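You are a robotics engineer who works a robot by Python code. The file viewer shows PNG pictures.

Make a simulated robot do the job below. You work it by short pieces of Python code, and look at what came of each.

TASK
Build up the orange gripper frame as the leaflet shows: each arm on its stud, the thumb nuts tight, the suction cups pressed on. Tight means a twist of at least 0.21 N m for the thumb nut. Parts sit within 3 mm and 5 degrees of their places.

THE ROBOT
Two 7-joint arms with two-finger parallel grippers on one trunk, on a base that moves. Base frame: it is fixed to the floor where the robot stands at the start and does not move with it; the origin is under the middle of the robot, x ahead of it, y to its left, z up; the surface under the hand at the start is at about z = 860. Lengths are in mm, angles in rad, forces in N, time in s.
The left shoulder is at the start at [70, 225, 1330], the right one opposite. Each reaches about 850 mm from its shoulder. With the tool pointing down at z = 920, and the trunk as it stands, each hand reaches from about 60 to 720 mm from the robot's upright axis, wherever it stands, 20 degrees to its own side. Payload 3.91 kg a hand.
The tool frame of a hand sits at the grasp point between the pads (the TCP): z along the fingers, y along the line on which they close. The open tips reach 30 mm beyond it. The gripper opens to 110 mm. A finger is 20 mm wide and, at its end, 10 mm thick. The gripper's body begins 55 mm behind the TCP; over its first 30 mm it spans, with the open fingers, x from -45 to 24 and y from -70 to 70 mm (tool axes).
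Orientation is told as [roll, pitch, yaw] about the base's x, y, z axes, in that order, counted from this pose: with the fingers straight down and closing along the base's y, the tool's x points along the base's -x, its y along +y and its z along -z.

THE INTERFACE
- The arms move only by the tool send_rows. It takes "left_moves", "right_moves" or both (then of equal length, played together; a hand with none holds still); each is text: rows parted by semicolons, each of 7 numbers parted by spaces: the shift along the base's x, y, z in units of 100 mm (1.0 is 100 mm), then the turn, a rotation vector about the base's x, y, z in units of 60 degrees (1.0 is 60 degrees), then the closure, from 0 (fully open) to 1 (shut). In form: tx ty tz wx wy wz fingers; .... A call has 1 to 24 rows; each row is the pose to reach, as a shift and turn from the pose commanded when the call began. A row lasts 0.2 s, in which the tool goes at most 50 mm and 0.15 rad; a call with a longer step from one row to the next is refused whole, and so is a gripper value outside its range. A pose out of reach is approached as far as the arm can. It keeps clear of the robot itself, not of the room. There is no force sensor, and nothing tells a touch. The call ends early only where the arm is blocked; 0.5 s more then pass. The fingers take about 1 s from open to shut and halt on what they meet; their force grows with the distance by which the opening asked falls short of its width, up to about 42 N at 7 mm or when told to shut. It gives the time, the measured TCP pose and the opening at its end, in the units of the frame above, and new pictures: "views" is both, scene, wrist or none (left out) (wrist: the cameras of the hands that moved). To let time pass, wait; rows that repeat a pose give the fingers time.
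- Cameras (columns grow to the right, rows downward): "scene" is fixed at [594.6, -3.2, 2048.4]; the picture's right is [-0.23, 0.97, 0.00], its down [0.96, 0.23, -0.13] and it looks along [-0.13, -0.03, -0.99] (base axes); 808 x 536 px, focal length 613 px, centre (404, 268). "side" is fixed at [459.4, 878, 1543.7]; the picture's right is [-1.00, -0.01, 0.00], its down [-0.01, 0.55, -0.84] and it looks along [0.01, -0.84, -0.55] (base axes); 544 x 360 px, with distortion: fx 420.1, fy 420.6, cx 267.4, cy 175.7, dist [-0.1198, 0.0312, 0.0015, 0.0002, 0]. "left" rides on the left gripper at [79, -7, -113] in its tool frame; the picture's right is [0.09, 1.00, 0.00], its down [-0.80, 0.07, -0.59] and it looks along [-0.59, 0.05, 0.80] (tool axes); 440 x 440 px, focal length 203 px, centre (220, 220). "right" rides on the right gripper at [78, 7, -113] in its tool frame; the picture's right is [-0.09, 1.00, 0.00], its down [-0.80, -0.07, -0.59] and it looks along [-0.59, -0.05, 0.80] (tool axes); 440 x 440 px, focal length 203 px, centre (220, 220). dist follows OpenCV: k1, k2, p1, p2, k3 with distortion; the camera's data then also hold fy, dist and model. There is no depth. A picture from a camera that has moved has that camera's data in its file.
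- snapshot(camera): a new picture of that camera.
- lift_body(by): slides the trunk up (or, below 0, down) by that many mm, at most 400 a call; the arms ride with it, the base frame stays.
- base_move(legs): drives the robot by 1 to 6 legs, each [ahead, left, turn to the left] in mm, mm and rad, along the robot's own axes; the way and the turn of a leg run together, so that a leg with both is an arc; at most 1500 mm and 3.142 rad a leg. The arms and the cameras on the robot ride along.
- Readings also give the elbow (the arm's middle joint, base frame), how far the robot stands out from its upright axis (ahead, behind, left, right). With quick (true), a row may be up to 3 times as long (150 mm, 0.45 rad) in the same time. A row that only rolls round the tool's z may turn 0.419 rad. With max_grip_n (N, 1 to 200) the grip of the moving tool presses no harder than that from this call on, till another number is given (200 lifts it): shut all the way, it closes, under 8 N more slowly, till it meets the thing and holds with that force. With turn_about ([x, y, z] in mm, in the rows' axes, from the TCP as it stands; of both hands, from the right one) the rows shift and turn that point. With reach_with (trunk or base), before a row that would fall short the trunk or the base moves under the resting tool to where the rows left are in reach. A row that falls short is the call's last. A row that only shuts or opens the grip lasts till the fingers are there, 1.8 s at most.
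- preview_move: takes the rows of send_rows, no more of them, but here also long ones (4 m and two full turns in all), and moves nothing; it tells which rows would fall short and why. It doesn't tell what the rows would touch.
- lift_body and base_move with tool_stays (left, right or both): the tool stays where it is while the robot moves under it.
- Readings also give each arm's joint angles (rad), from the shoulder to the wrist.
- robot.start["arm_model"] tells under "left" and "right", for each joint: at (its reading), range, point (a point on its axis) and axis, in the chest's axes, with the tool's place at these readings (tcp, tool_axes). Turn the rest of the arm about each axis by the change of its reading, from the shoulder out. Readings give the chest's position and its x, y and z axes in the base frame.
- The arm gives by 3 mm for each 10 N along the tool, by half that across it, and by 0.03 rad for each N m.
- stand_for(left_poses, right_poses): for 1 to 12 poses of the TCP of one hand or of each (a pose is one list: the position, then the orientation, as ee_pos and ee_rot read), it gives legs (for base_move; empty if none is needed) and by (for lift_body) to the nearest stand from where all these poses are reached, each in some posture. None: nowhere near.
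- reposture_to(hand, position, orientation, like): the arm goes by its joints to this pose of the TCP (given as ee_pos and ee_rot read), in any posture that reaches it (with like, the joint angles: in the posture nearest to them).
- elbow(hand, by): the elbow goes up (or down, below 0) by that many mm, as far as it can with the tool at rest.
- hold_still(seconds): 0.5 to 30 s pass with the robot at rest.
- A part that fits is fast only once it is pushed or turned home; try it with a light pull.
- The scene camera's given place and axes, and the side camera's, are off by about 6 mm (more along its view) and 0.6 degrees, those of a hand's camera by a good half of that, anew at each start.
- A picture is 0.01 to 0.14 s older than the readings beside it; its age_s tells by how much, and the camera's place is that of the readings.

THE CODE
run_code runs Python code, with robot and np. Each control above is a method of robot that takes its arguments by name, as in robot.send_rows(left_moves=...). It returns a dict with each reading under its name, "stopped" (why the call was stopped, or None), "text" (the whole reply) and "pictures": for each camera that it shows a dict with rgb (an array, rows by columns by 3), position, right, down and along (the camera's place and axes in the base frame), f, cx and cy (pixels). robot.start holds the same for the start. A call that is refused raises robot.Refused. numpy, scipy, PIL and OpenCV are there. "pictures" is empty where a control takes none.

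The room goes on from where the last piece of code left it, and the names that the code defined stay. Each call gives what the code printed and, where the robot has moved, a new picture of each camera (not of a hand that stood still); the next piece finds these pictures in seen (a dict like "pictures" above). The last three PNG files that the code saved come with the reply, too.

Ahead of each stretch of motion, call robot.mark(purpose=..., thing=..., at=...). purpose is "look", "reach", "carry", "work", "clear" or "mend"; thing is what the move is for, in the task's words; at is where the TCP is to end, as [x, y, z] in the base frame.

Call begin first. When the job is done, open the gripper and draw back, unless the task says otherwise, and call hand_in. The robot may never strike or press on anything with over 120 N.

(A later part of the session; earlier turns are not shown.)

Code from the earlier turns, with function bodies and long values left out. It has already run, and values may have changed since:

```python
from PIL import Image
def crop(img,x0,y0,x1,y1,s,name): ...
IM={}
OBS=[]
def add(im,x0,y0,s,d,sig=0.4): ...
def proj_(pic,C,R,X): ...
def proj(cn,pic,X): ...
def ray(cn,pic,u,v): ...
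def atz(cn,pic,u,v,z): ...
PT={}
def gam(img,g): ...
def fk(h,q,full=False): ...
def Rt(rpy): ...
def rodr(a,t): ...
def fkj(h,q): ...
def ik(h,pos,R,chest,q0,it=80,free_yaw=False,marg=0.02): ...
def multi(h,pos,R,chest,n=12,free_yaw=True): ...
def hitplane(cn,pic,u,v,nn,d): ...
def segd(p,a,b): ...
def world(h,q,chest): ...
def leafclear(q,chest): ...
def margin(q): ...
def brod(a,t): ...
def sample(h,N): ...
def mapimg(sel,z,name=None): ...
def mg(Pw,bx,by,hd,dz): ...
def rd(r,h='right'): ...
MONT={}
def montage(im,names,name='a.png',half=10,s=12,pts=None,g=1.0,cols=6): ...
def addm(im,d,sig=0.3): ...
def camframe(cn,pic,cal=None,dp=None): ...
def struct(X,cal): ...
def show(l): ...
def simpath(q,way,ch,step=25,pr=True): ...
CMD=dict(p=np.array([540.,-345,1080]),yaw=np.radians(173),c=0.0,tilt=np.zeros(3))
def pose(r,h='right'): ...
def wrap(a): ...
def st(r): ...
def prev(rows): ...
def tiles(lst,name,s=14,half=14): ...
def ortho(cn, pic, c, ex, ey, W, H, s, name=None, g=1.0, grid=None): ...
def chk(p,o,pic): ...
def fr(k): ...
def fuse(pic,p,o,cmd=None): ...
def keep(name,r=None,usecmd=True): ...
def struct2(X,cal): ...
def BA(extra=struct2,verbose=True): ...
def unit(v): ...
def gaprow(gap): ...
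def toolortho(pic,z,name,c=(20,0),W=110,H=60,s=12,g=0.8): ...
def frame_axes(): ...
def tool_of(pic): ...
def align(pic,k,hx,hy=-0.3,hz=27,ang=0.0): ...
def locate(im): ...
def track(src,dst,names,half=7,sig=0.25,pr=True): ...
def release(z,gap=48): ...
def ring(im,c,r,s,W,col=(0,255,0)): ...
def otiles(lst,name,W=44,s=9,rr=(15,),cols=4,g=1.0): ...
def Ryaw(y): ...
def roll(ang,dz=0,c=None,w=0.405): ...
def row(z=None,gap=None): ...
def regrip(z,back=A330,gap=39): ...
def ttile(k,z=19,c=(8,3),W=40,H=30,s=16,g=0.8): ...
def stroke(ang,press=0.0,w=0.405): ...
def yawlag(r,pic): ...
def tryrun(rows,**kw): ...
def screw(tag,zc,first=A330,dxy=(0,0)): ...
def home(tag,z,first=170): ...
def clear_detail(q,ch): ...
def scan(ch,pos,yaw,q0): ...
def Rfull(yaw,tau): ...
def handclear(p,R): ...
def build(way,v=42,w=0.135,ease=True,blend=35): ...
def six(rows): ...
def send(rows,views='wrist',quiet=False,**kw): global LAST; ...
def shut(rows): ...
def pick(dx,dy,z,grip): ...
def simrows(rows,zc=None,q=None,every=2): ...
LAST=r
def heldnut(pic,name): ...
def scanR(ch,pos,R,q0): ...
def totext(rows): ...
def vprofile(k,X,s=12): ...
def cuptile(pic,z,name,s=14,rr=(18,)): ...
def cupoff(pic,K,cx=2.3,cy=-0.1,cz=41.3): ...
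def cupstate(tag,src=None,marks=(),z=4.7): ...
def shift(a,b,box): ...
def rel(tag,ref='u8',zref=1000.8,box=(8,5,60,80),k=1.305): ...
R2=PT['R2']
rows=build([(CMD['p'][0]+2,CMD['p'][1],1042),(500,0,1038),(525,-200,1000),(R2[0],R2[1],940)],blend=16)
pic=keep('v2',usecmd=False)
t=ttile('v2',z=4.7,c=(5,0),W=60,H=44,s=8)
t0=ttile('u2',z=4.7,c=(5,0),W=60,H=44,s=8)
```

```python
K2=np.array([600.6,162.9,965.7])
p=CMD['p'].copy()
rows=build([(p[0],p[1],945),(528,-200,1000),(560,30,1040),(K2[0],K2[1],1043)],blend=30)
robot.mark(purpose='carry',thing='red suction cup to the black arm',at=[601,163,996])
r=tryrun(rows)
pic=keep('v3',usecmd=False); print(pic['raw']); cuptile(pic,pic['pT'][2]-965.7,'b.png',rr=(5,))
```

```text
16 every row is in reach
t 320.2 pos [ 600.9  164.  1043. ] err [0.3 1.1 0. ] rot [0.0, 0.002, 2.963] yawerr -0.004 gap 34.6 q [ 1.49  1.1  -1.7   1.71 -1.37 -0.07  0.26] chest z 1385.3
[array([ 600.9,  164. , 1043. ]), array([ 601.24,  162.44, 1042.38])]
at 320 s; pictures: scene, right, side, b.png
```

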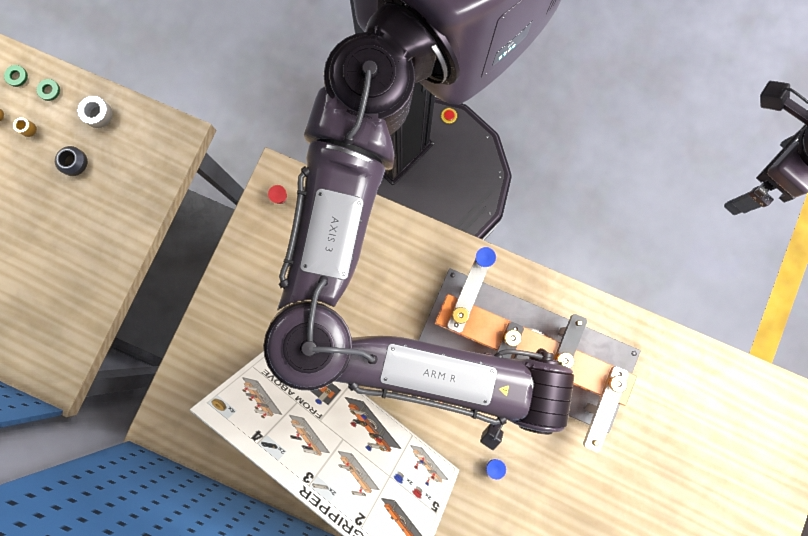

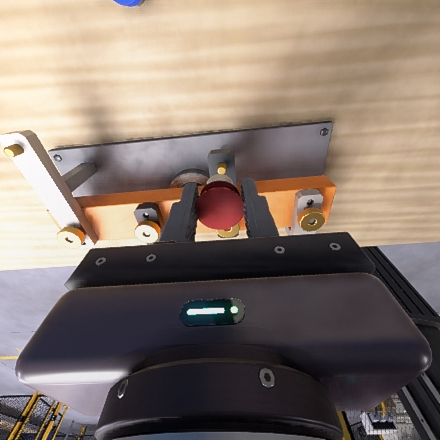

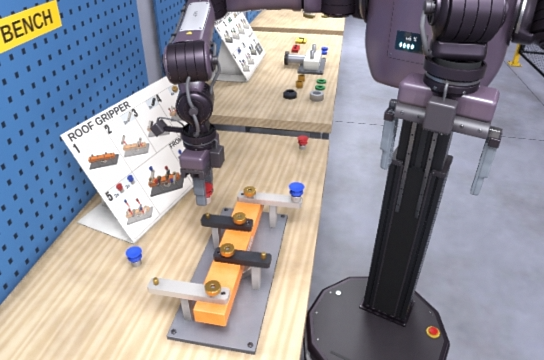

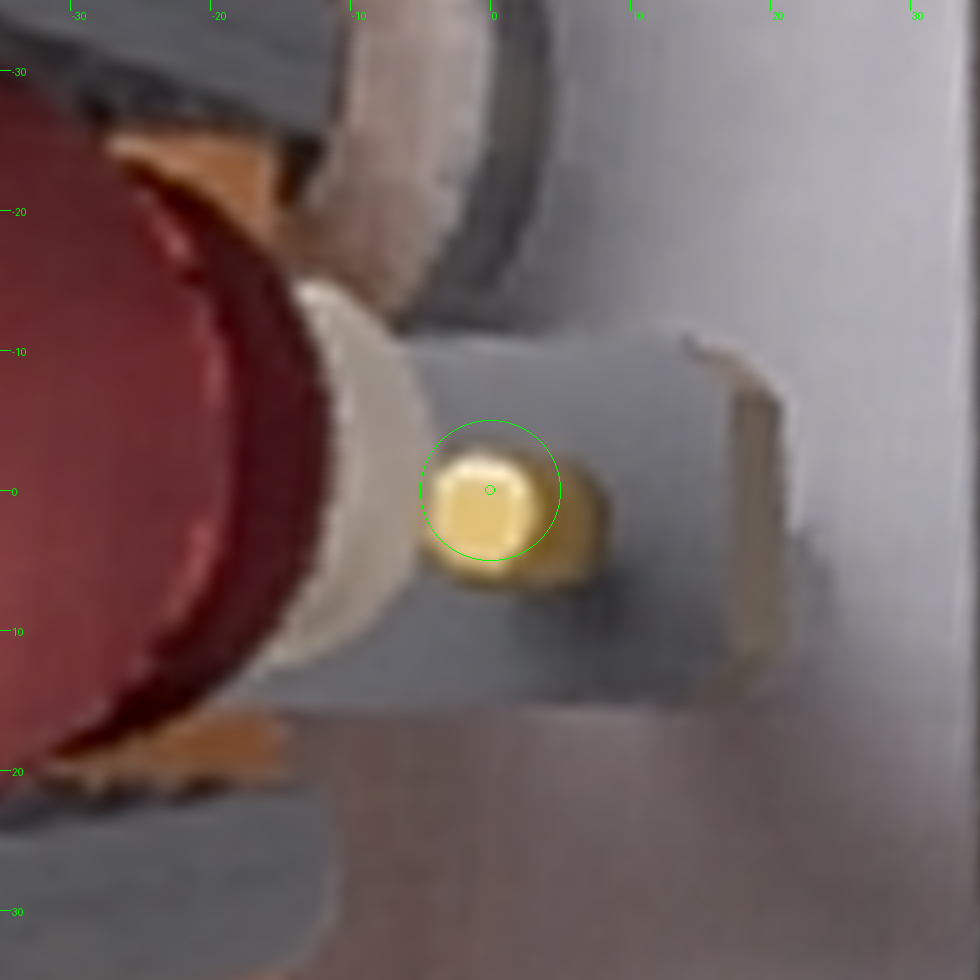

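```python
PT['K2']=K2.copy(); PT['K4']=np.array([671.7,353.7,965.7])
OBS[:]=[o for o in OBS if o[1]!='K4']
montage('v3',['b2','b4','S1','S3','S4','K2','K4','O2','P1','P3'],'a.png',cols=5)
```

```text
at 320 s; pictures: a.png
```

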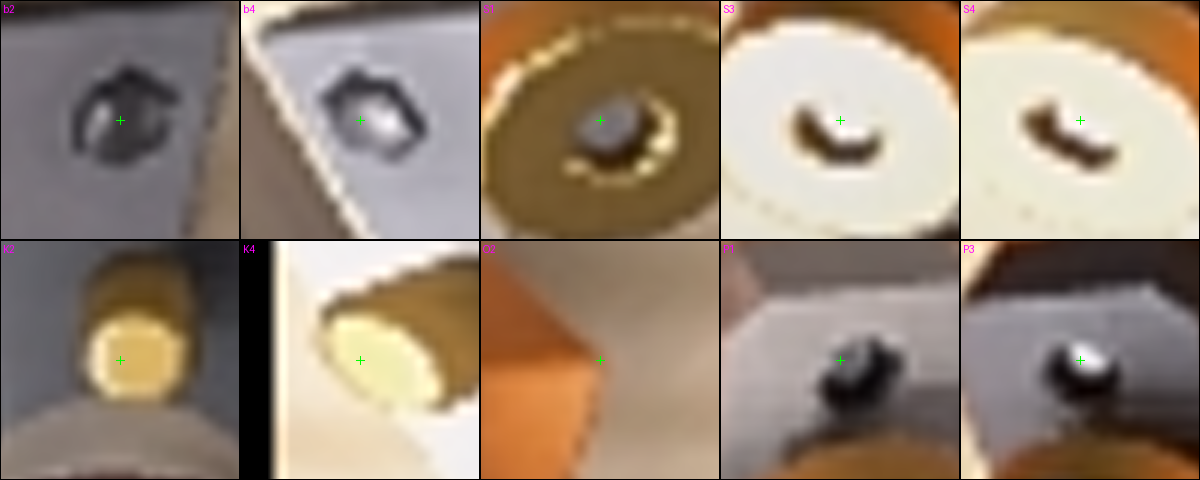

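```python
addm('v3',{'b2':(124,125),'b4':(374,121),'S1':(607,121),'O2':(607,361),'P1':(849,359),'P3':(1087,357)})
locate('v3')
for nme,(X,Y) in {'K2':(135,359),'K4':(383,361)}.items():
    x0,y0,s=MONT['v3'][nme]; P=atz(*IM['v3'],x0+X/s,y0+Y/s,965.7); print(nme,P); PT[nme]=P
K2=PT['K2']
d=cupoff(IM['v3'][1],K2,0.1,-0.1,41.3)
p=CMD['p']+[d[0],d[1],0]
rows=build([(p[0],p[1],1025),(p[0],p[1],1010)],v=22)
r=send(rows)
pic=keep('v4',usecmd=False); print(pic['raw'])
track('v3','v4',('b2','b4','S1','O2','P1','P3')); locate('v4'); cupoff(IM['v4'][1],K2,0.1,-0.1,41.3)
Image.fromarray(toolortho(pic,pic['pT'][2]-953.7,'b.png',c=(0,0),W=70,H=70,s=14)).save('b.png')
```

```text
dp [-0.56  0.11 -0.38] [ 0.38 -0.87 -0.5 ] rms 0.16 []
K2 [600.62 162.38 965.7 ]
K4 [671.56 353.27 965.7 ]
tool [ 601.43  163.83 1043.03] vs cmd [0.83 0.93 0.03] to barb [ -1.05  -1.52 -36.03] in tool [-0.88  1.68 36.03]
t 321.8 pos [ 598.7  160.2 1011.5] err [-0.9 -1.2  1.5] rot [0.002, 0.002, 2.965] yawerr -0.002 gap 34.6 q [ 1.42  1.09 -1.72  1.68 -1.29 -0.11  0.24] chest z 1385.4
[array([ 598.7,  160.2, 1011.5]), array([ 597.33,  160.45, 1011.  ])]
[('b2', [-0.42, -1.0], 0.96), ('b4', [-0.76, -0.73], 0.95), ('S1', 'lost'), ('O2', [-0.47, -0.72], 0.92), ('P1', [-0.89, -1.1], 0.98), ('P3', [-1.0, -0.46], 0.98)]
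dp [-0.62 -0.2  -0.09] [ 0.72 -1.11  0.13] rms 0.19 []
tool [ 598.51  161.   1011.15] vs cmd [-1.04 -0.38  1.15] to barb [ 1.88  1.38 -4.15] in tool [ 1.6  -1.7   4.15]
at 322 s; pictures: scene, right, side, b.png
```

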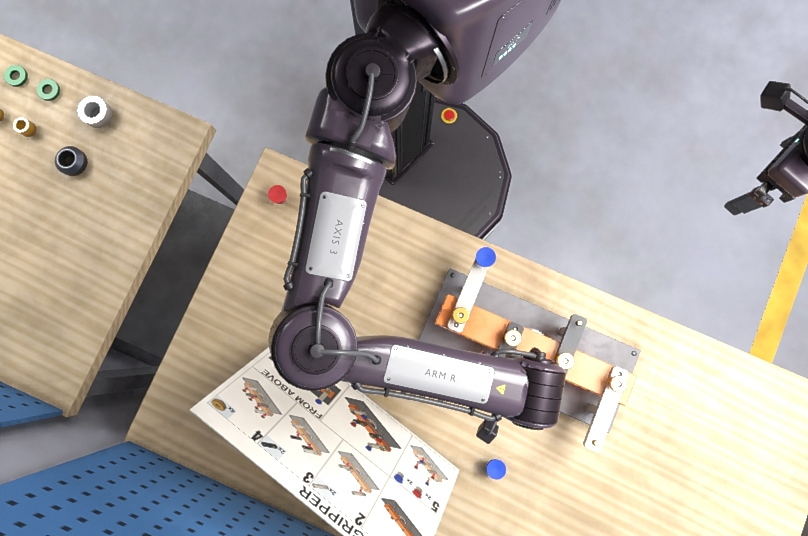

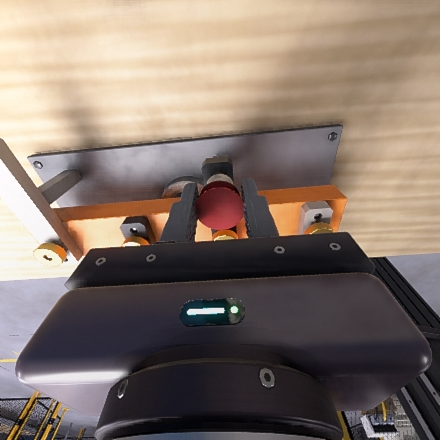

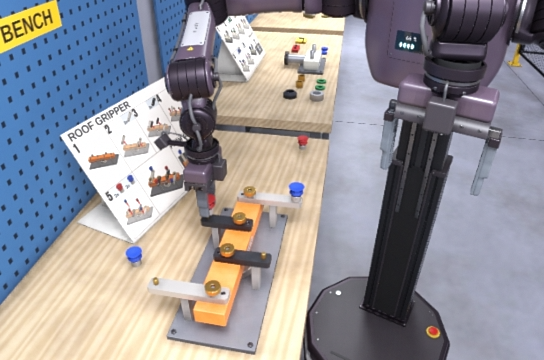

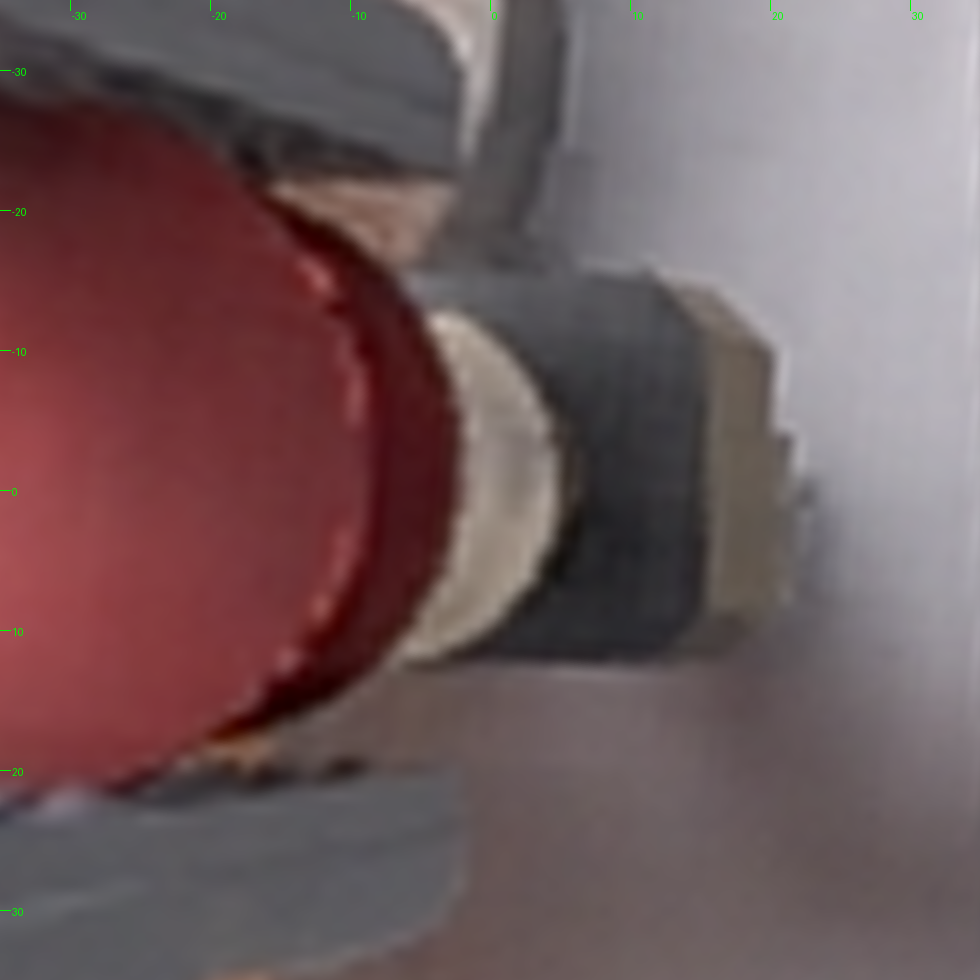

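```python
def state(tag,src,marks):
    pic=keep(tag,usecmd=False); track(src,tag,marks,pr=False); locate(tag); p=tool_of(pic)[0]
    print(tag,'cmd',CMD['p'].round(1),'raw z',[round(float(a[2]),1) for a in pic['raw']],'visual',p,'diff',p-CMD['p']); return p
def seat(d,zoff,tagp,src,marks,thing,zs=996.3):
    p=CMD['p']+[d[0],d[1],0]; y=CMD['yaw']; c=CMD['c']
    R=lambda z:[p[0],p[1],z-zoff,y,c]
    send([R(1009),R(1004),R(999)],quiet=True)
    q=state(tagp+'a',src,marks)
    if q[2]>1001: print('not entered'); return False
    robot.mark(purpose='work',thing=thing+': press home',at=[float(p[0]),float(p[1]),zs])
    send([R(zs-5),R(zs-11),R(zs-14.5),R(zs-14.5)],quiet=True)
    q=state(tagp+'b',src,marks); return q
MK=('b2','b4','O2','P1','P3')
q=seat([1.8,1.35],1.1,'v5','v3',MK,'red suction cup')
t=ttile('v5b',z=4.7,c=(5,0),W=60,H=44,s=8); t0=ttile('v4',z=4.7,c=(5,0),W=60,H=44,s=8) if 'v5b' in IM else None
Image.fromarray(np.vstack([t0,t])).save('a.png')
```

```text
dp [-0.46 -0.13  0.54] [ 0.52 -0.78 -0.37] rms 0.20 [('P1', [-0.5, -0.1])]
v5a cmd [601.4 162.7 997.9] raw z [999.1, 999.5] visual [600.55 162.19 998.72] diff [-0.8  -0.54  0.82]
dp [ 0.13 -0.36  0.2 ] [ 0.64 -0.13 -1.01] rms 0.20 []
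v5b cmd [601.4 162.7 980.7] raw z [996.2, 996.9] visual [600.83 161.99 996.14] diff [-0.52 -0.75 15.44]
at 324 s; pictures: scene, right, side, a.png
```

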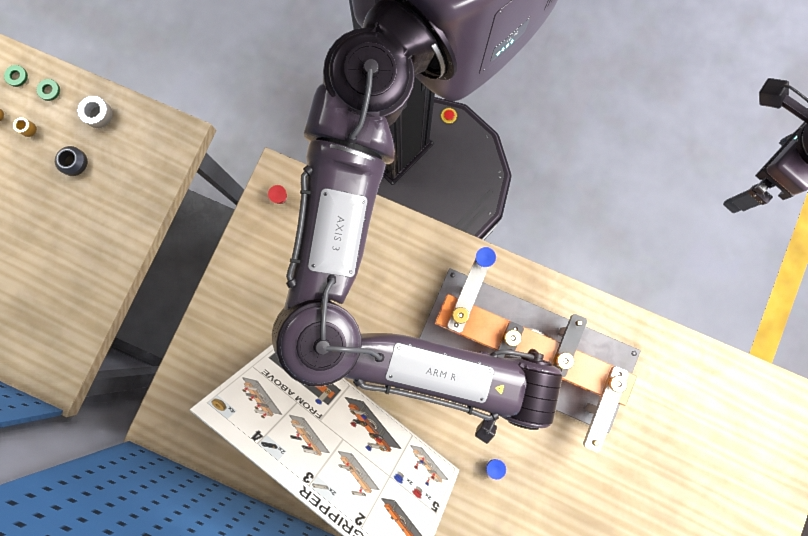

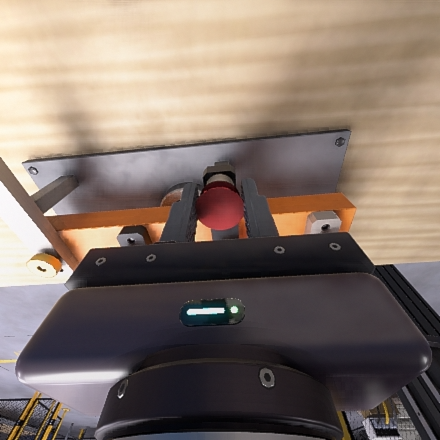

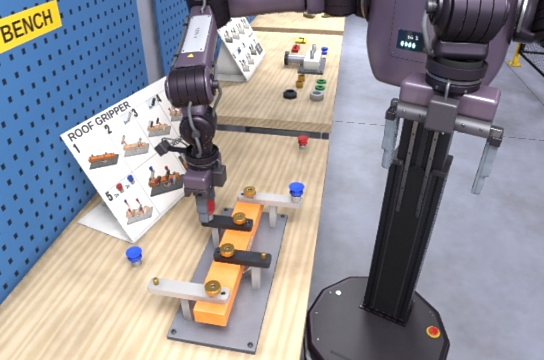

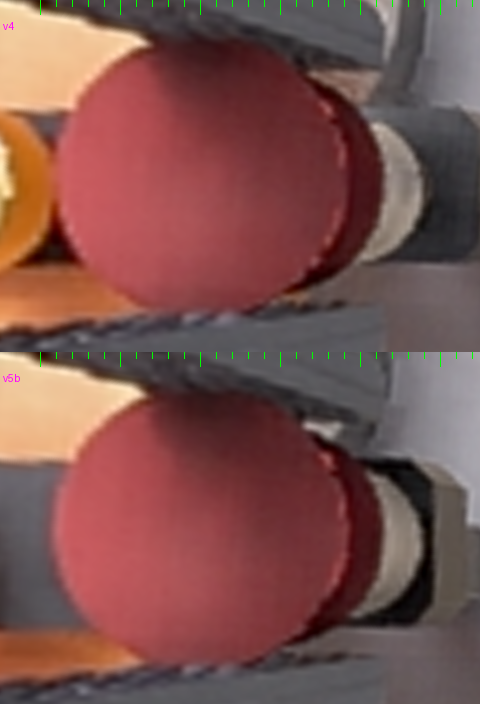

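```python
def pulltest(zs,zoff,tagp,src,marks,thing,up=2.2):
    robot.mark(purpose='work',thing=thing+': light pull to check the fit',at=[float(CMD['p'][0]),float(CMD['p'][1]),zs+up])
    send([row(zs-zoff-7),row(zs-zoff-0.5),row(zs-zoff+up)],quiet=True)
    q=state(tagp+'c',src,marks)
    if q[2]>zs+0.9: print('it came up'); return False
    robot.mark(purpose='clear',thing=thing,at=[float(CMD['p'][0]),float(CMD['p'][1]),1040])
    send([row(None,56)],quiet=True)
    q2=state(tagp+'d',src,marks); print('spring-back',q2-q); return True
pulltest(996.15,0.9,'v5','v3',MK,'red suction cup')
```

```text
dp [-0.08 -0.1   0.27] [ 0.5  -0.49 -1.11] rms 0.22 []
v5c cmd [601.4 162.7 997.4] raw z [996.2, 996.7] visual [600.93 162.02 996.15] diff [-0.42 -0.72 -1.3 ]
dp [-0.31  0.02  0.67] [ 0.4  -0.95 -0.49] rms 0.24 [('P1', [-0.5, -0.1])]
v5d cmd [601.4 162.7 997.4] raw z [998.8, 999.3] visual [600.23 162.44 998.47] diff [-1.12 -0.29  1.02]
spring-back [-0.71  0.43  2.32]
at 326 s; pictures: scene, right, side
```

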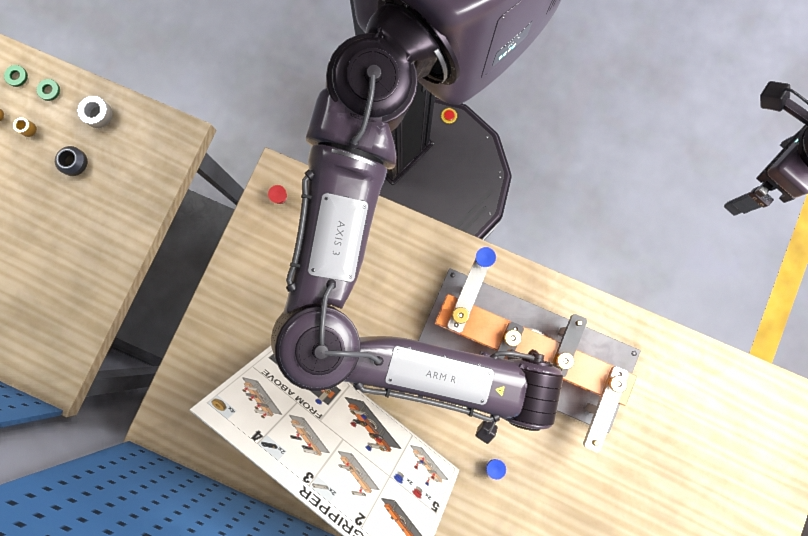

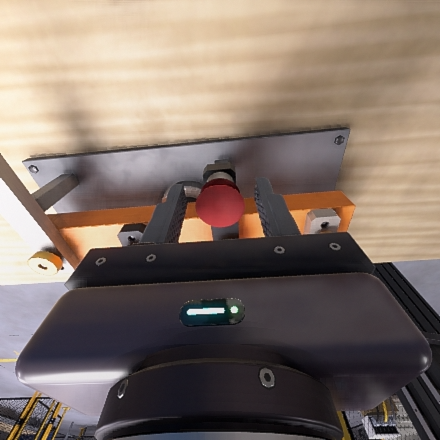

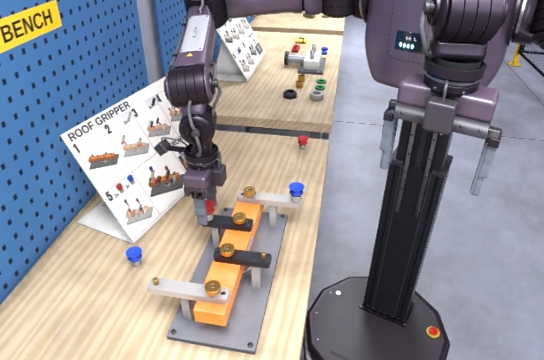

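```python
CMD['p']=CMD['p']+np.array([-1.0,-0.3,1.0])
R1=np.array([362.5,-319.3,893])
p=CMD['p'].copy()
for way in [[(p[0],p[1],1042),(545,0,1030),(470,-230,965),(R1[0],R1[1],938)],[(p[0],p[1],1042),(545,0,1030),(490,-270,955),(R1[0],R1[1],936)]]:
    rows=build(way,blend=16)
    print(len(rows),robot.preview_move(right_moves=totext(rows[:24]))['text'])
    print(rows[:4,:3].round(0))
```

```text
16 every row is in reach
[[ 600.  162. 1021.]
 [ 592.  137. 1040.]
 [ 579.   99. 1037.]
 [ 565.   60. 1034.]]
17 every row is in reach
[[ 600.  162. 1021.]
 [ 592.  138. 1040.]
 [ 579.  100. 1037.]
 [ 566.   62. 1035.]]
at 326 s; pictures: scene, side
```

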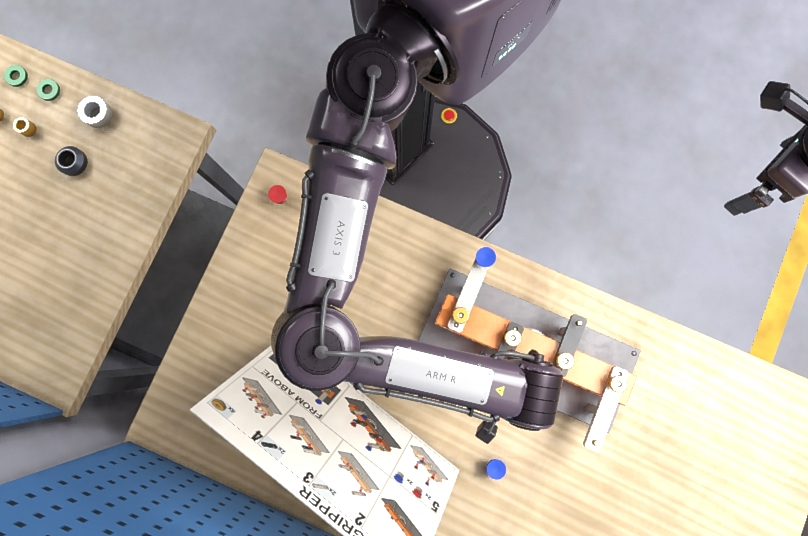

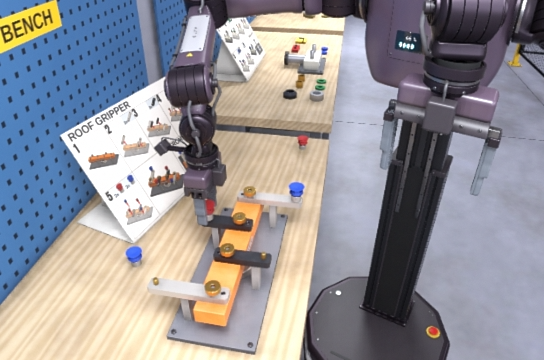

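```python
def offcup(way,**kw):
    p=CMD['p'].copy(); first=six([row(1013),row(1034)])
    CMD['p']=first[-1,:3].copy()
    try: rest=build(way,**kw)
    finally: CMD['p']=p
    return np.vstack([first,rest])
rows=offcup([(570,80,1042),(540,-10,1030),(470,-230,965),(R1[0],R1[1],938)],blend=40)
print(rows[:,:3].round(0))
robot.mark(purpose='reach',thing='red suction cup',at=[362,-319,897])
r=tryrun(rows)
pic=keep('w1',usecmd=False); cuptile(pic,pic['pT'][2]-893,'a.png'); print(pic['raw'])
```

```text
[[ 600.  162. 1013.]
 [ 600.  162. 1034.]
 [ 593.  141. 1036.]
 [ 578.  103. 1039.]
 [ 565.   64. 1039.]
 [ 552.   25. 1035.]
 [ 539.  -14. 1028.]
 [ 527.  -52. 1018.]
 [ 515.  -90. 1006.]
 [ 503. -128.  995.]
 [ 491. -166.  984.]
 [ 478. -203.  973.]
 [ 457. -237.  963.]
 [ 428. -265.  954.]
 [ 397. -291.  947.]
 [ 373. -310.  941.]
 [ 362. -319.  938.]]
17 every row is in reach
t 329.7 pos [ 364.3 -318.6  939.8] err [1.8 0.7 1.8] rot [0.001, -0.001, 2.966] yawerr -0.001 gap 56.4 q [ 0.44  1.78 -2.59  2.22  0.61 -0.35 -0.8 ] chest z 1384.8
[array([ 364.3, -318.6,  939.8]), array([ 362.63, -320.24,  938.97])]
at 330 s; pictures: scene, right, side, a.png
```

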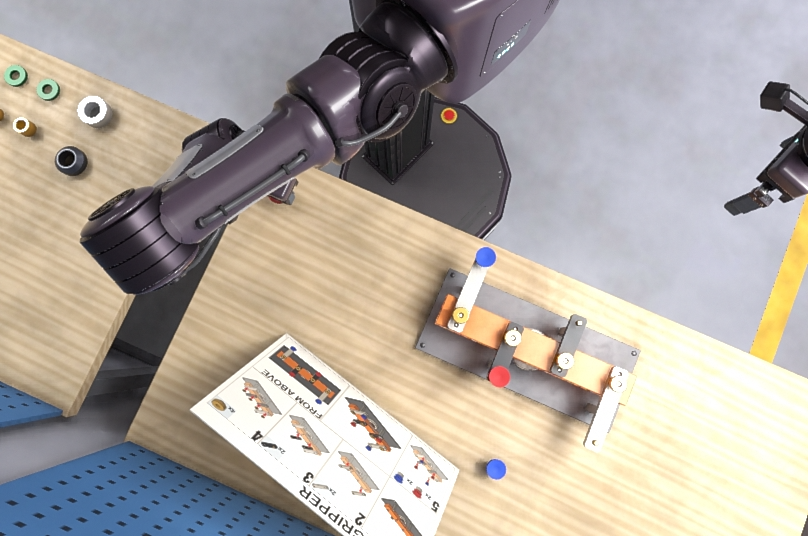

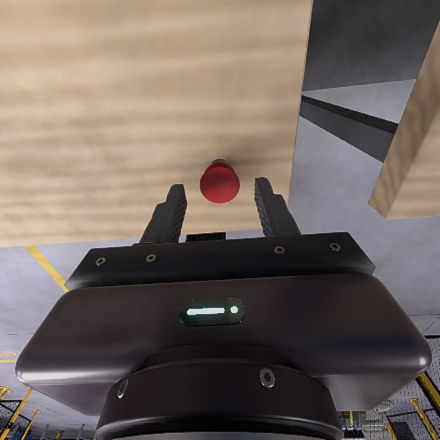

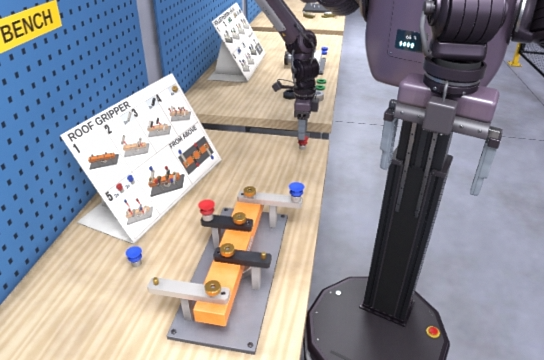

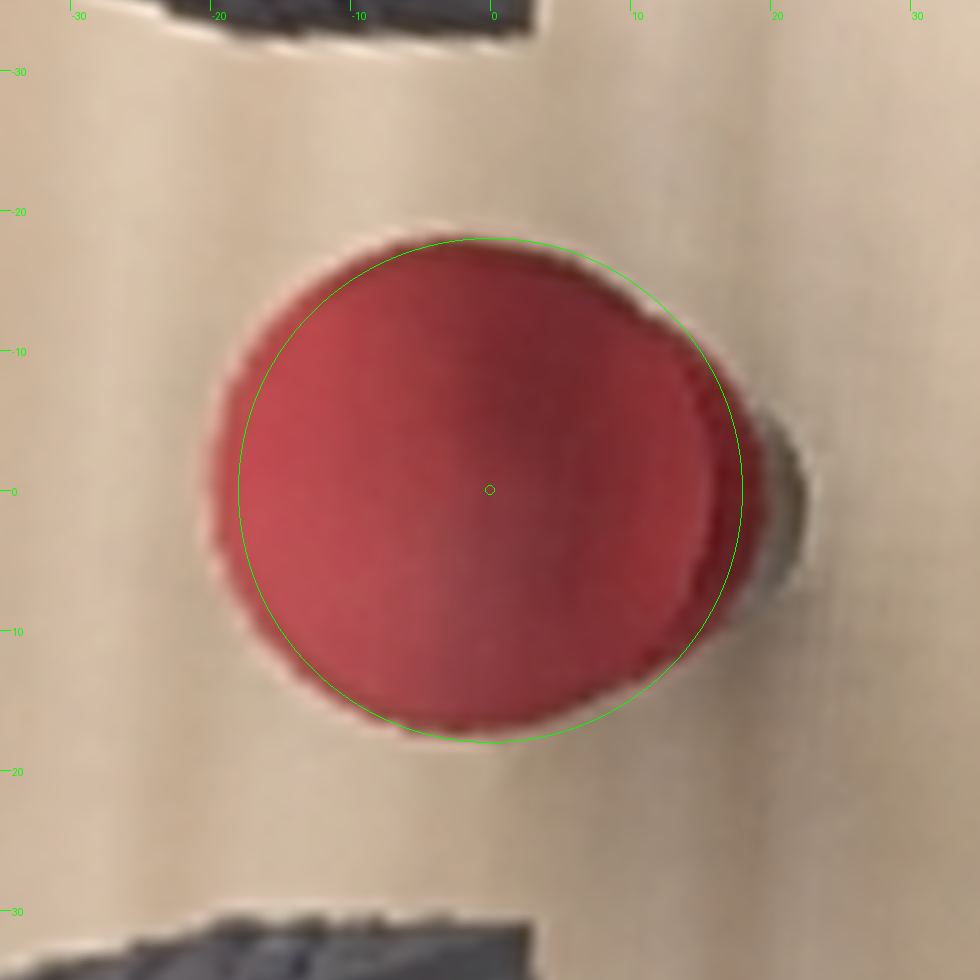

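```python
r=pick(-1.3,-0.2,896.8,40)
pic=keep('w2',usecmd=False); print(pic['raw'])
t=ttile('w2',z=4.7,c=(5,0),W=60,H=44,s=8); t0=ttile('v2',z=4.7,c=(5,0),W=60,H=44,s=8)
Image.fromarray(np.vstack([t0,t])).resize((960,1408),Image.BICUBIC).save('a.png')
K3=np.array([475.2,283.9,965.7])
p=CMD['p'].copy()
way=[(p[0]+4,p[1],925),(470,-230,965),(520,-20,1043),(510,130,1052),(K3[0],K3[1],1043)]
rows=build(way,blend=40); print(rows[:,:3].round(0)); print(robot.preview_move(right_moves=totext(rows[:24]))['text'])
```

```text
5 every row is in reach
t 332.6 pos [ 362.4 -319.1  898.3] err [ 1.1 -0.2  1.5] rot [0.001, -0.004, 2.962] yawerr -0.005 gap 34.1 q [ 0.39  1.57 -2.55  2.1   0.66 -0.43 -0.66] chest z 1388.4
[array([ 362.4, -319.1,  898.3]), array([ 361.64, -317.25,  899.16])]
[[ 365. -318.  918.]
 [ 392. -296.  935.]
 [ 421. -272.  946.]
 [ 450. -246.  957.]
 [ 471. -216.  970.]
 [ 482. -180.  984.]
 [ 491. -143.  997.]
 [ 499. -107. 1011.]
 [ 508.  -71. 1024.]
 [ 516.  -34. 1037.]
 [ 518.    5. 1044.]
 [ 516.   45. 1047.]
 [ 513.   85. 1049.]
 [ 509.  124. 1051.]
 [ 502.  164. 1050.]
 [ 494.  202. 1048.]
 [ 485.  241. 1045.]
 [ 478.  270. 1044.]
 [ 475.  284. 1043.]]
every row is in reach
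at 333 s; pictures: scene, right, side, a.png
```

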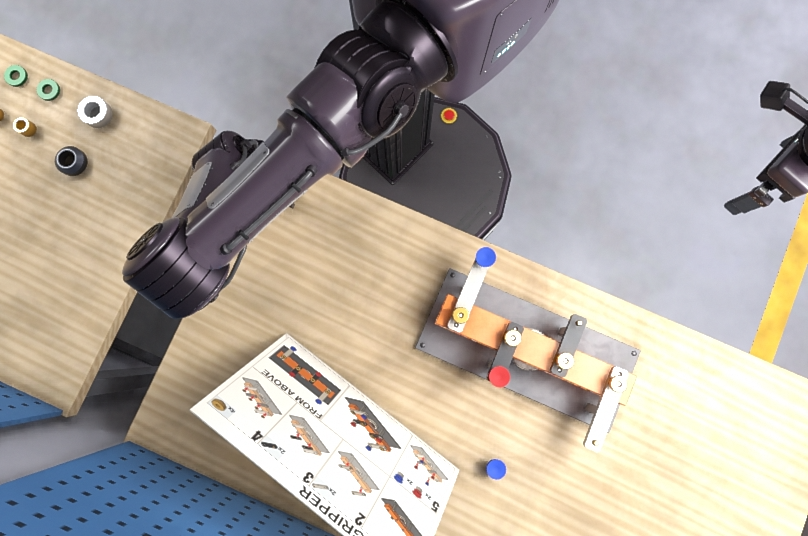

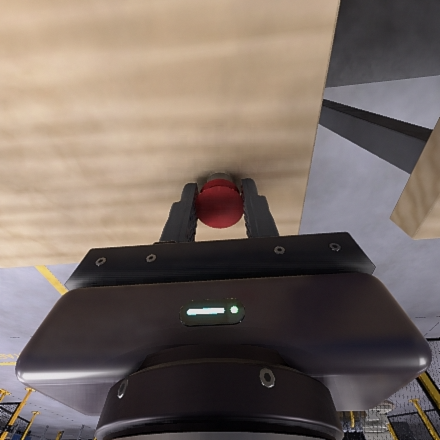

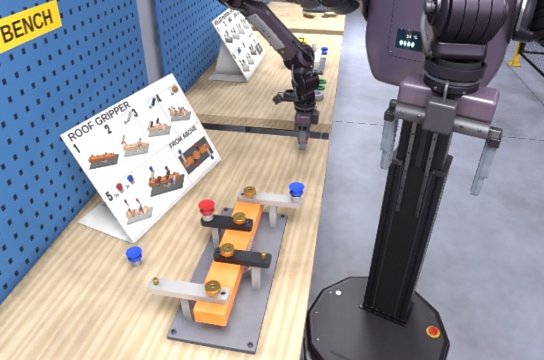

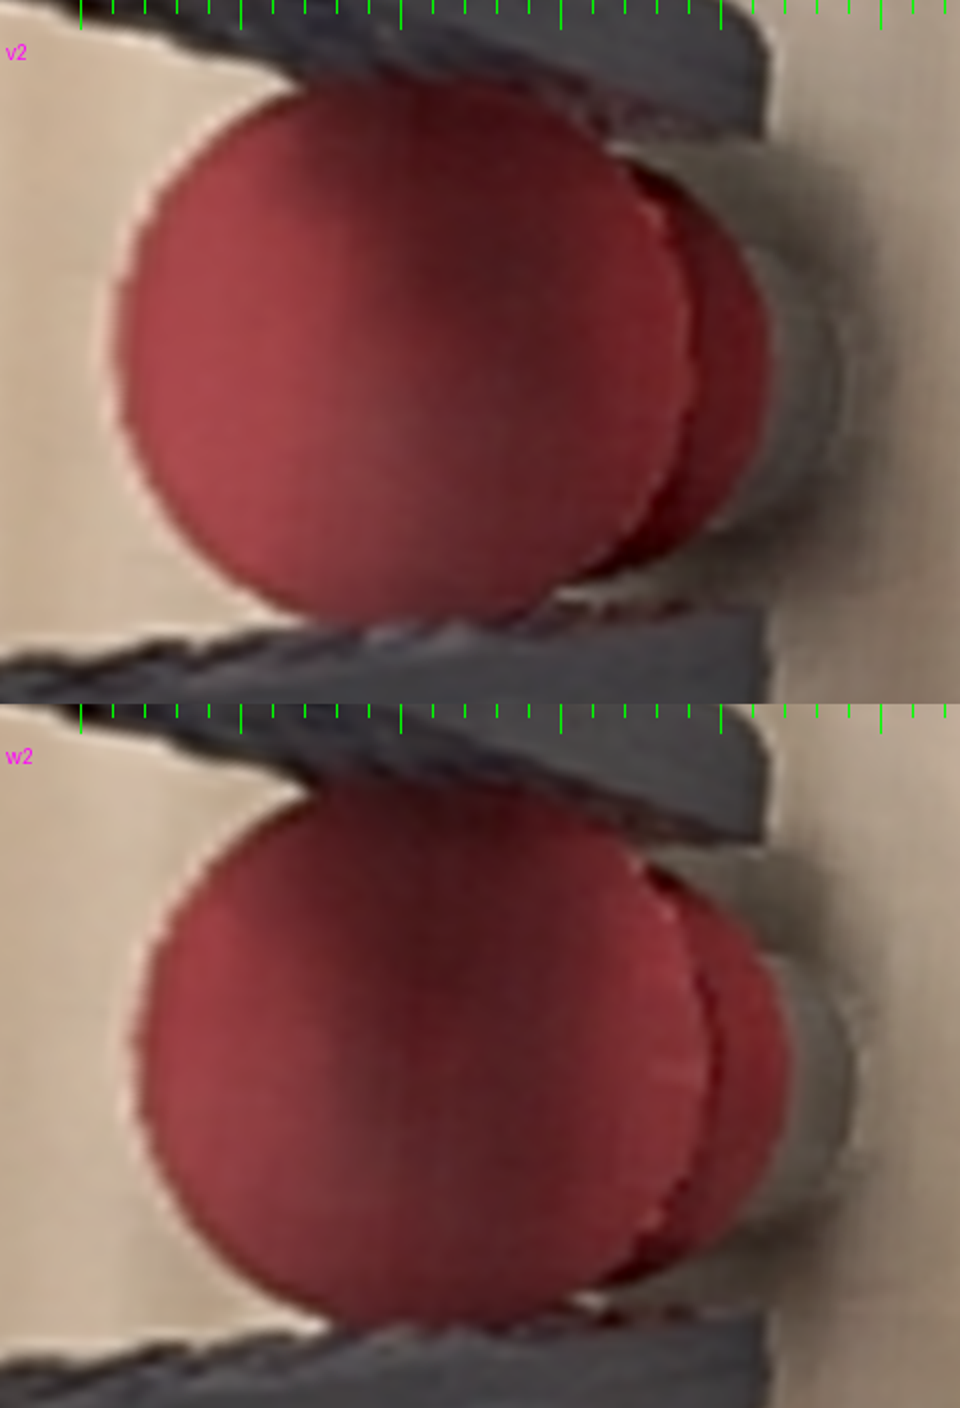

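```python
robot.mark(purpose='carry',thing='red suction cup to the black arm',at=[475,284,997])
r=tryrun(rows)
LAST['pictures']['right']=robot.snapshot(camera='right')['pictures']['right']
pic=keep('w3',usecmd=False); print(pic['raw']); cuptile(pic,pic['pT'][2]-965.7,'b.png',rr=(5,))
PT['K3']=K3.copy()
montage('w3',['b1','b2','b3','b4','S2','S3','S4','K3','O3','P2','P3','P4'],'a.png',cols=6)
```

```text
19 every row is in reach
t 337.1 pos [ 476.3  285.2 1041.7] err [ 1.1  1.3 -1.3] rot [0.001, -0.002, 2.962] yawerr -0.005 gap 34.1 q [ 1.64  0.59 -1.93  1.58 -1.25  0.06  0.64] chest z 1383.9
[array([ 476.3,  285.2, 1041.7]), array([ 475.79,  285.41, 1043.65])]
at 337 s; pictures: scene, right, side, b.png, a.png
```

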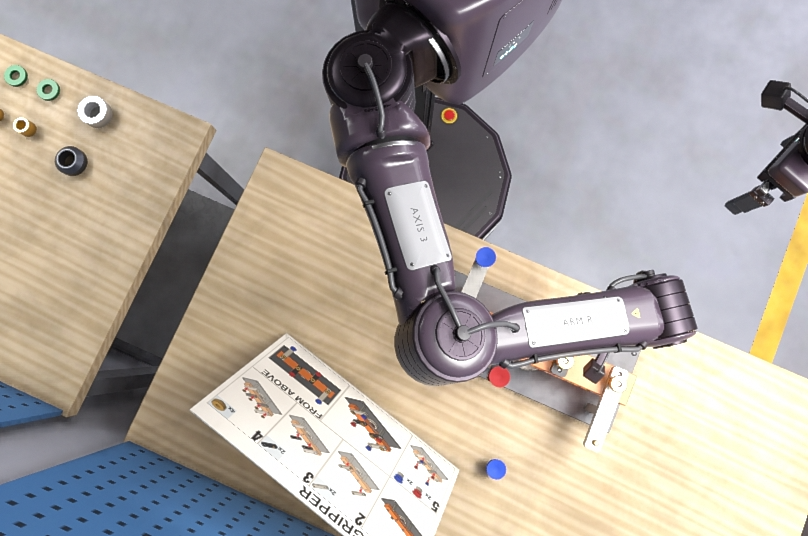

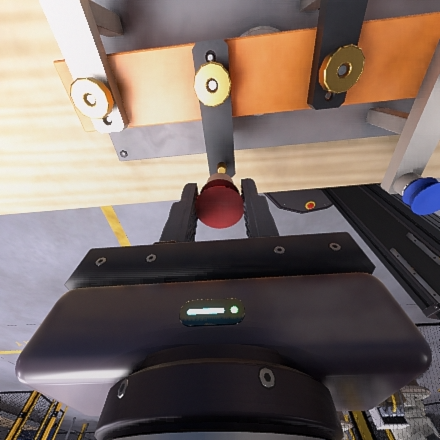

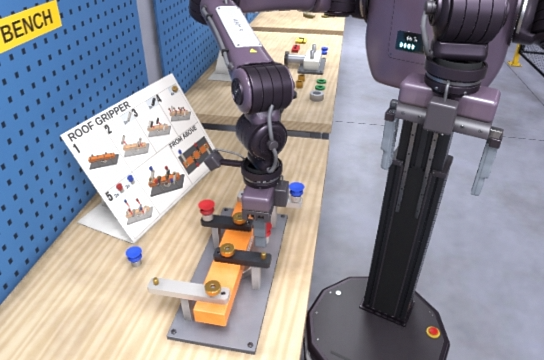

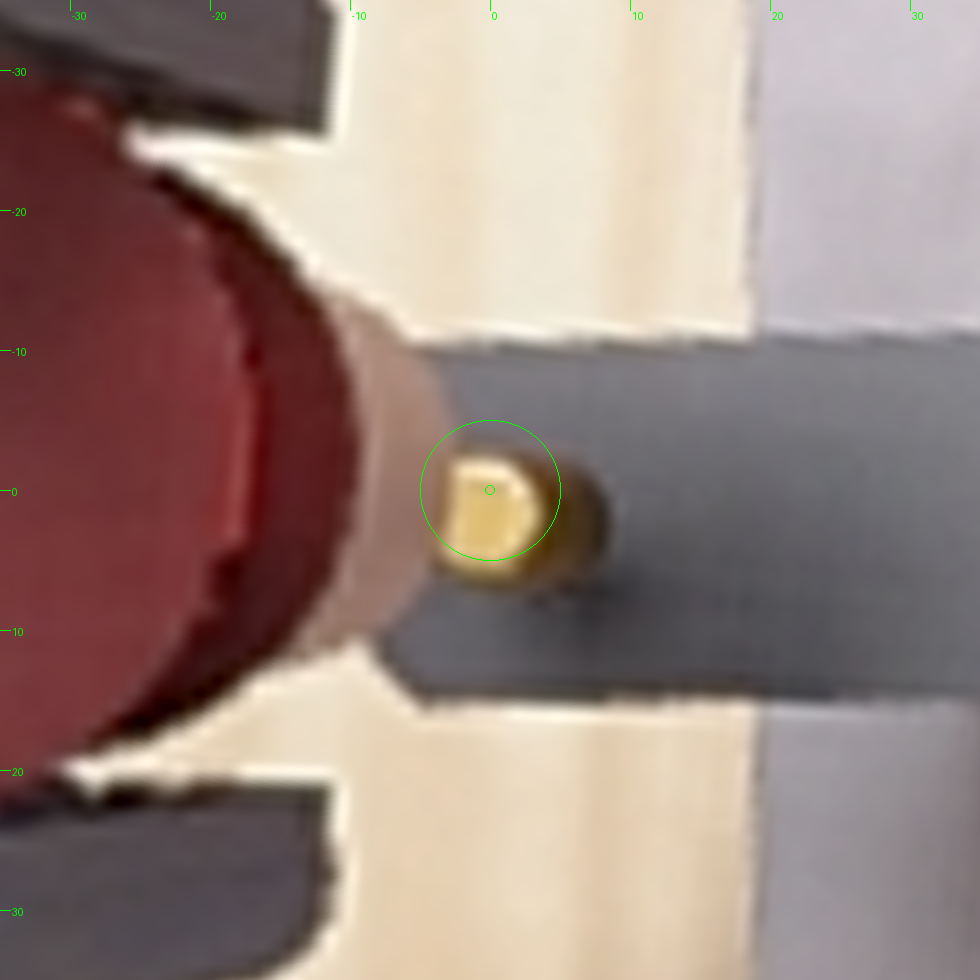

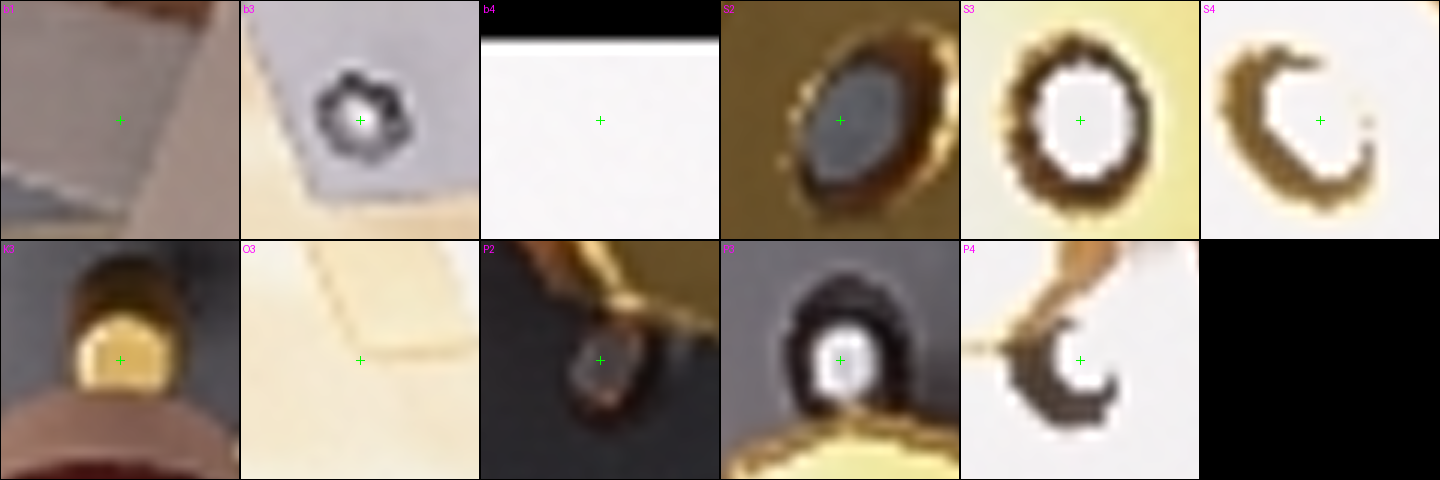

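```python
addm('w3',{'b3':(363,119),'S2':(853,119),'S3':(1085,119),'P2':(607,362),'P3':(845,362),'P4':(1085,357),'O3':(358,358)})
locate('w3')
x0,y0,s=MONT['w3']['K3']; K3=atz(*IM['w3'],x0+123/s,y0+361/s,965.7); print(K3); PT['K3']=K3
d=cupoff(IM['w3'][1],K3,0.8,-0.1,42.3)
p=CMD['p']+[d[0],d[1],0]
r=send(build([(p[0],p[1],1025),(p[0],p[1],1012)],v=22))
LAST['pictures']['right']=robot.snapshot(camera='right')['pictures']['right']
MK=('b3','S2','S3','P2','P3')
q=state('w4','w3',MK); d=cupoff(IM['w4'][1],K3,0.8,-0.1,42.3)
pic=IM['w4'][1]
Image.fromarray(toolortho(pic,q[2]-953.7,'b.png',c=(0,0),W=70,H=70,s=14)).save('b.png')
```

```text
dp [-0.31 -0.19  0.34] [-0.06 -0.01 -0.77] rms 0.17 []
[475.24 283.99 965.7 ]
tool [ 476.07  285.62 1042.29] vs cmd [ 0.87  1.72 -0.71] to barb [ -1.5   -1.56 -34.29] in tool [-1.08  1.76 34.3 ]
t 338.0 pos [ 472.8  282.8 1011.9] err [-0.9  0.5 -0.1] rot [0.002, -0.004, 2.962] yawerr -0.005 gap 34.1 q [ 1.58  0.58 -1.94  1.56 -1.2   0.02  0.63] chest z 1383.9
dp [-0.3  -0.28 -0.01] [-0.26 -1.16 -0.35] rms 0.15 []
w4 cmd [ 473.7  282.3 1012. ] raw z [1011.9, 1010.8] visual [ 473.59  282.13 1011.21] diff [-0.11 -0.21 -0.79]
tool [ 473.59  282.13 1011.21] vs cmd [-0.11 -0.21 -0.79] to barb [ 1.07  1.91 -3.2 ] in tool [ 0.73 -2.07  3.2 ]
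at 338 s; pictures: scene, right, side, b.png
```

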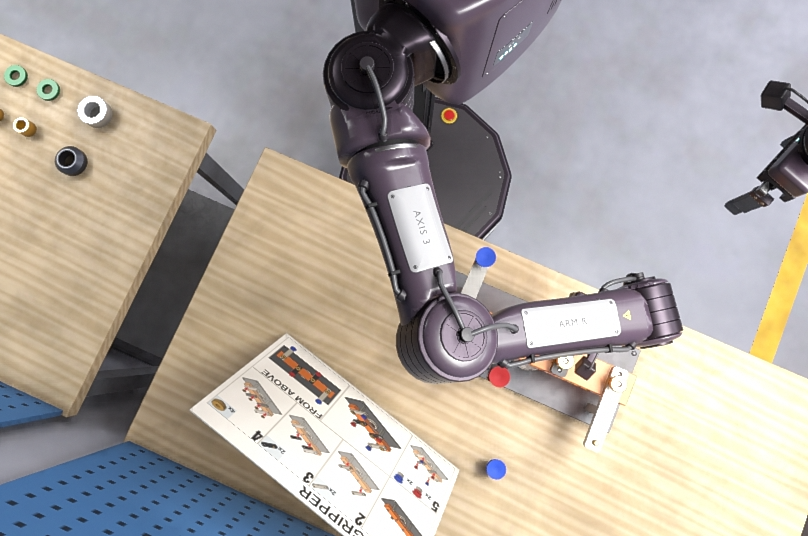

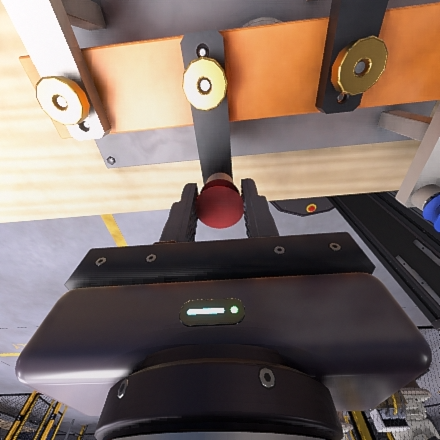

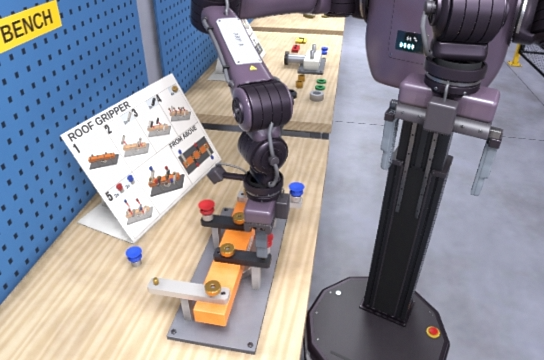

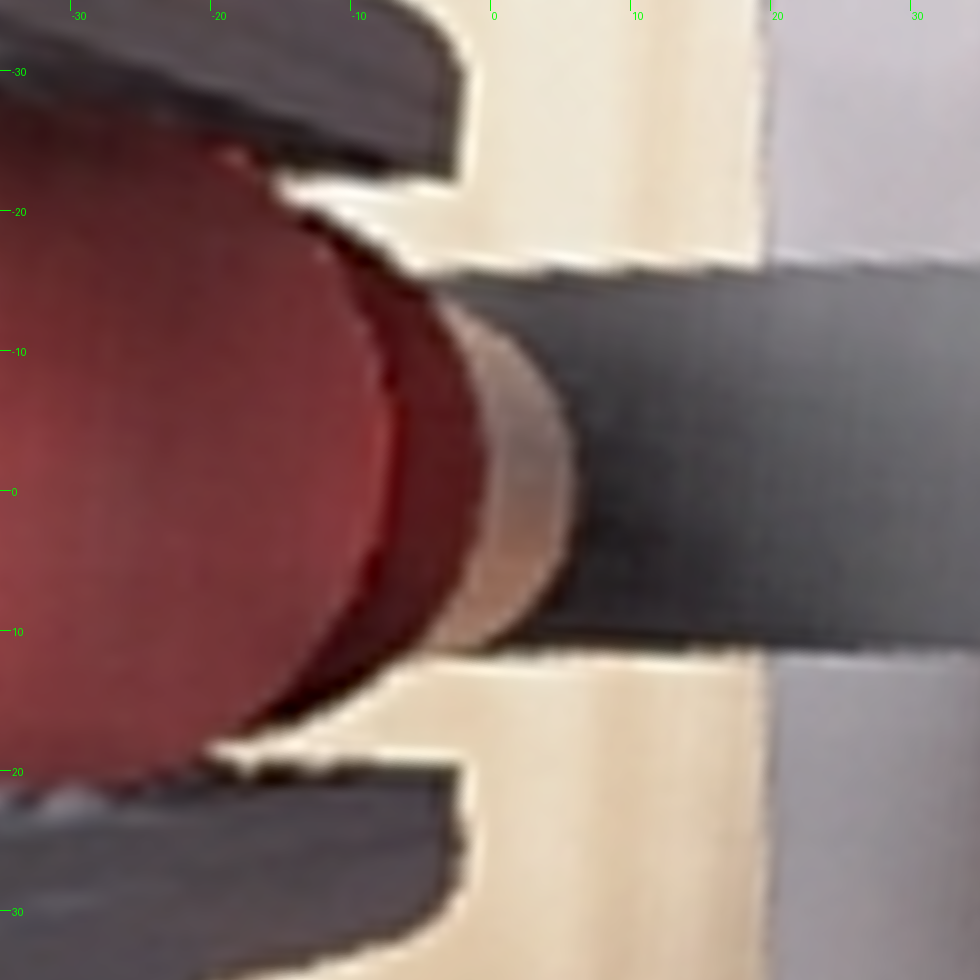

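```python
def seat(d,zoff,tagp,src,marks,thing,zs=996.3):
    p=CMD['p']+[d[0],d[1],0]; y=CMD['yaw']; c=CMD['c']
    R=lambda z:[p[0],p[1],z-zoff,y,c]
    send([R(zs+13),R(zs+8),R(zs+2.7)],quiet=True)
    q=state(tagp+'a',src,marks)
    if q[2]>zs+4.7: print('not entered'); return None
    robot.mark(purpose='work',thing=thing+': press home',at=[float(p[0]),float(p[1]),zs])
    send([R(zs-5),R(zs-11),R(zs-14.5),R(zs-14.5)],quiet=True)
    q=state(tagp+'b',src,marks); return q
q=seat([1.05,1.85],-0.7,'w5','w3',MK,'red suction cup',997.1)
if q is not None:
    Image.fromarray(np.vstack([ttile(k,z=4.7,c=(5,0),W=60,H=44,s=8) for k in('w4','w5b')])).save('a.png')
```

```text
dp [ 0.71 -0.55  0.77] [-0.85 -1.34  0.17] rms 0.43 [('P2', [-0.6, 0.9])]
w5a cmd [ 474.8  284.2 1000.5] raw z [1000.6, 1001.2] visual [ 474.17  284.57 1000.04] diff [-0.58  0.38 -0.46]
dp [-0.34 -0.59  1.03] [-0.89 -3.28 -0.03] rms 0.40 [('P2', [-0.6, 0.8])]
w5b cmd [474.8 284.2 983.3] raw z [996.6, 996.4] visual [474.14 283.92 995.42] diff [-0.62 -0.27 12.12]
at 340 s; pictures: scene, right, side, a.png
```

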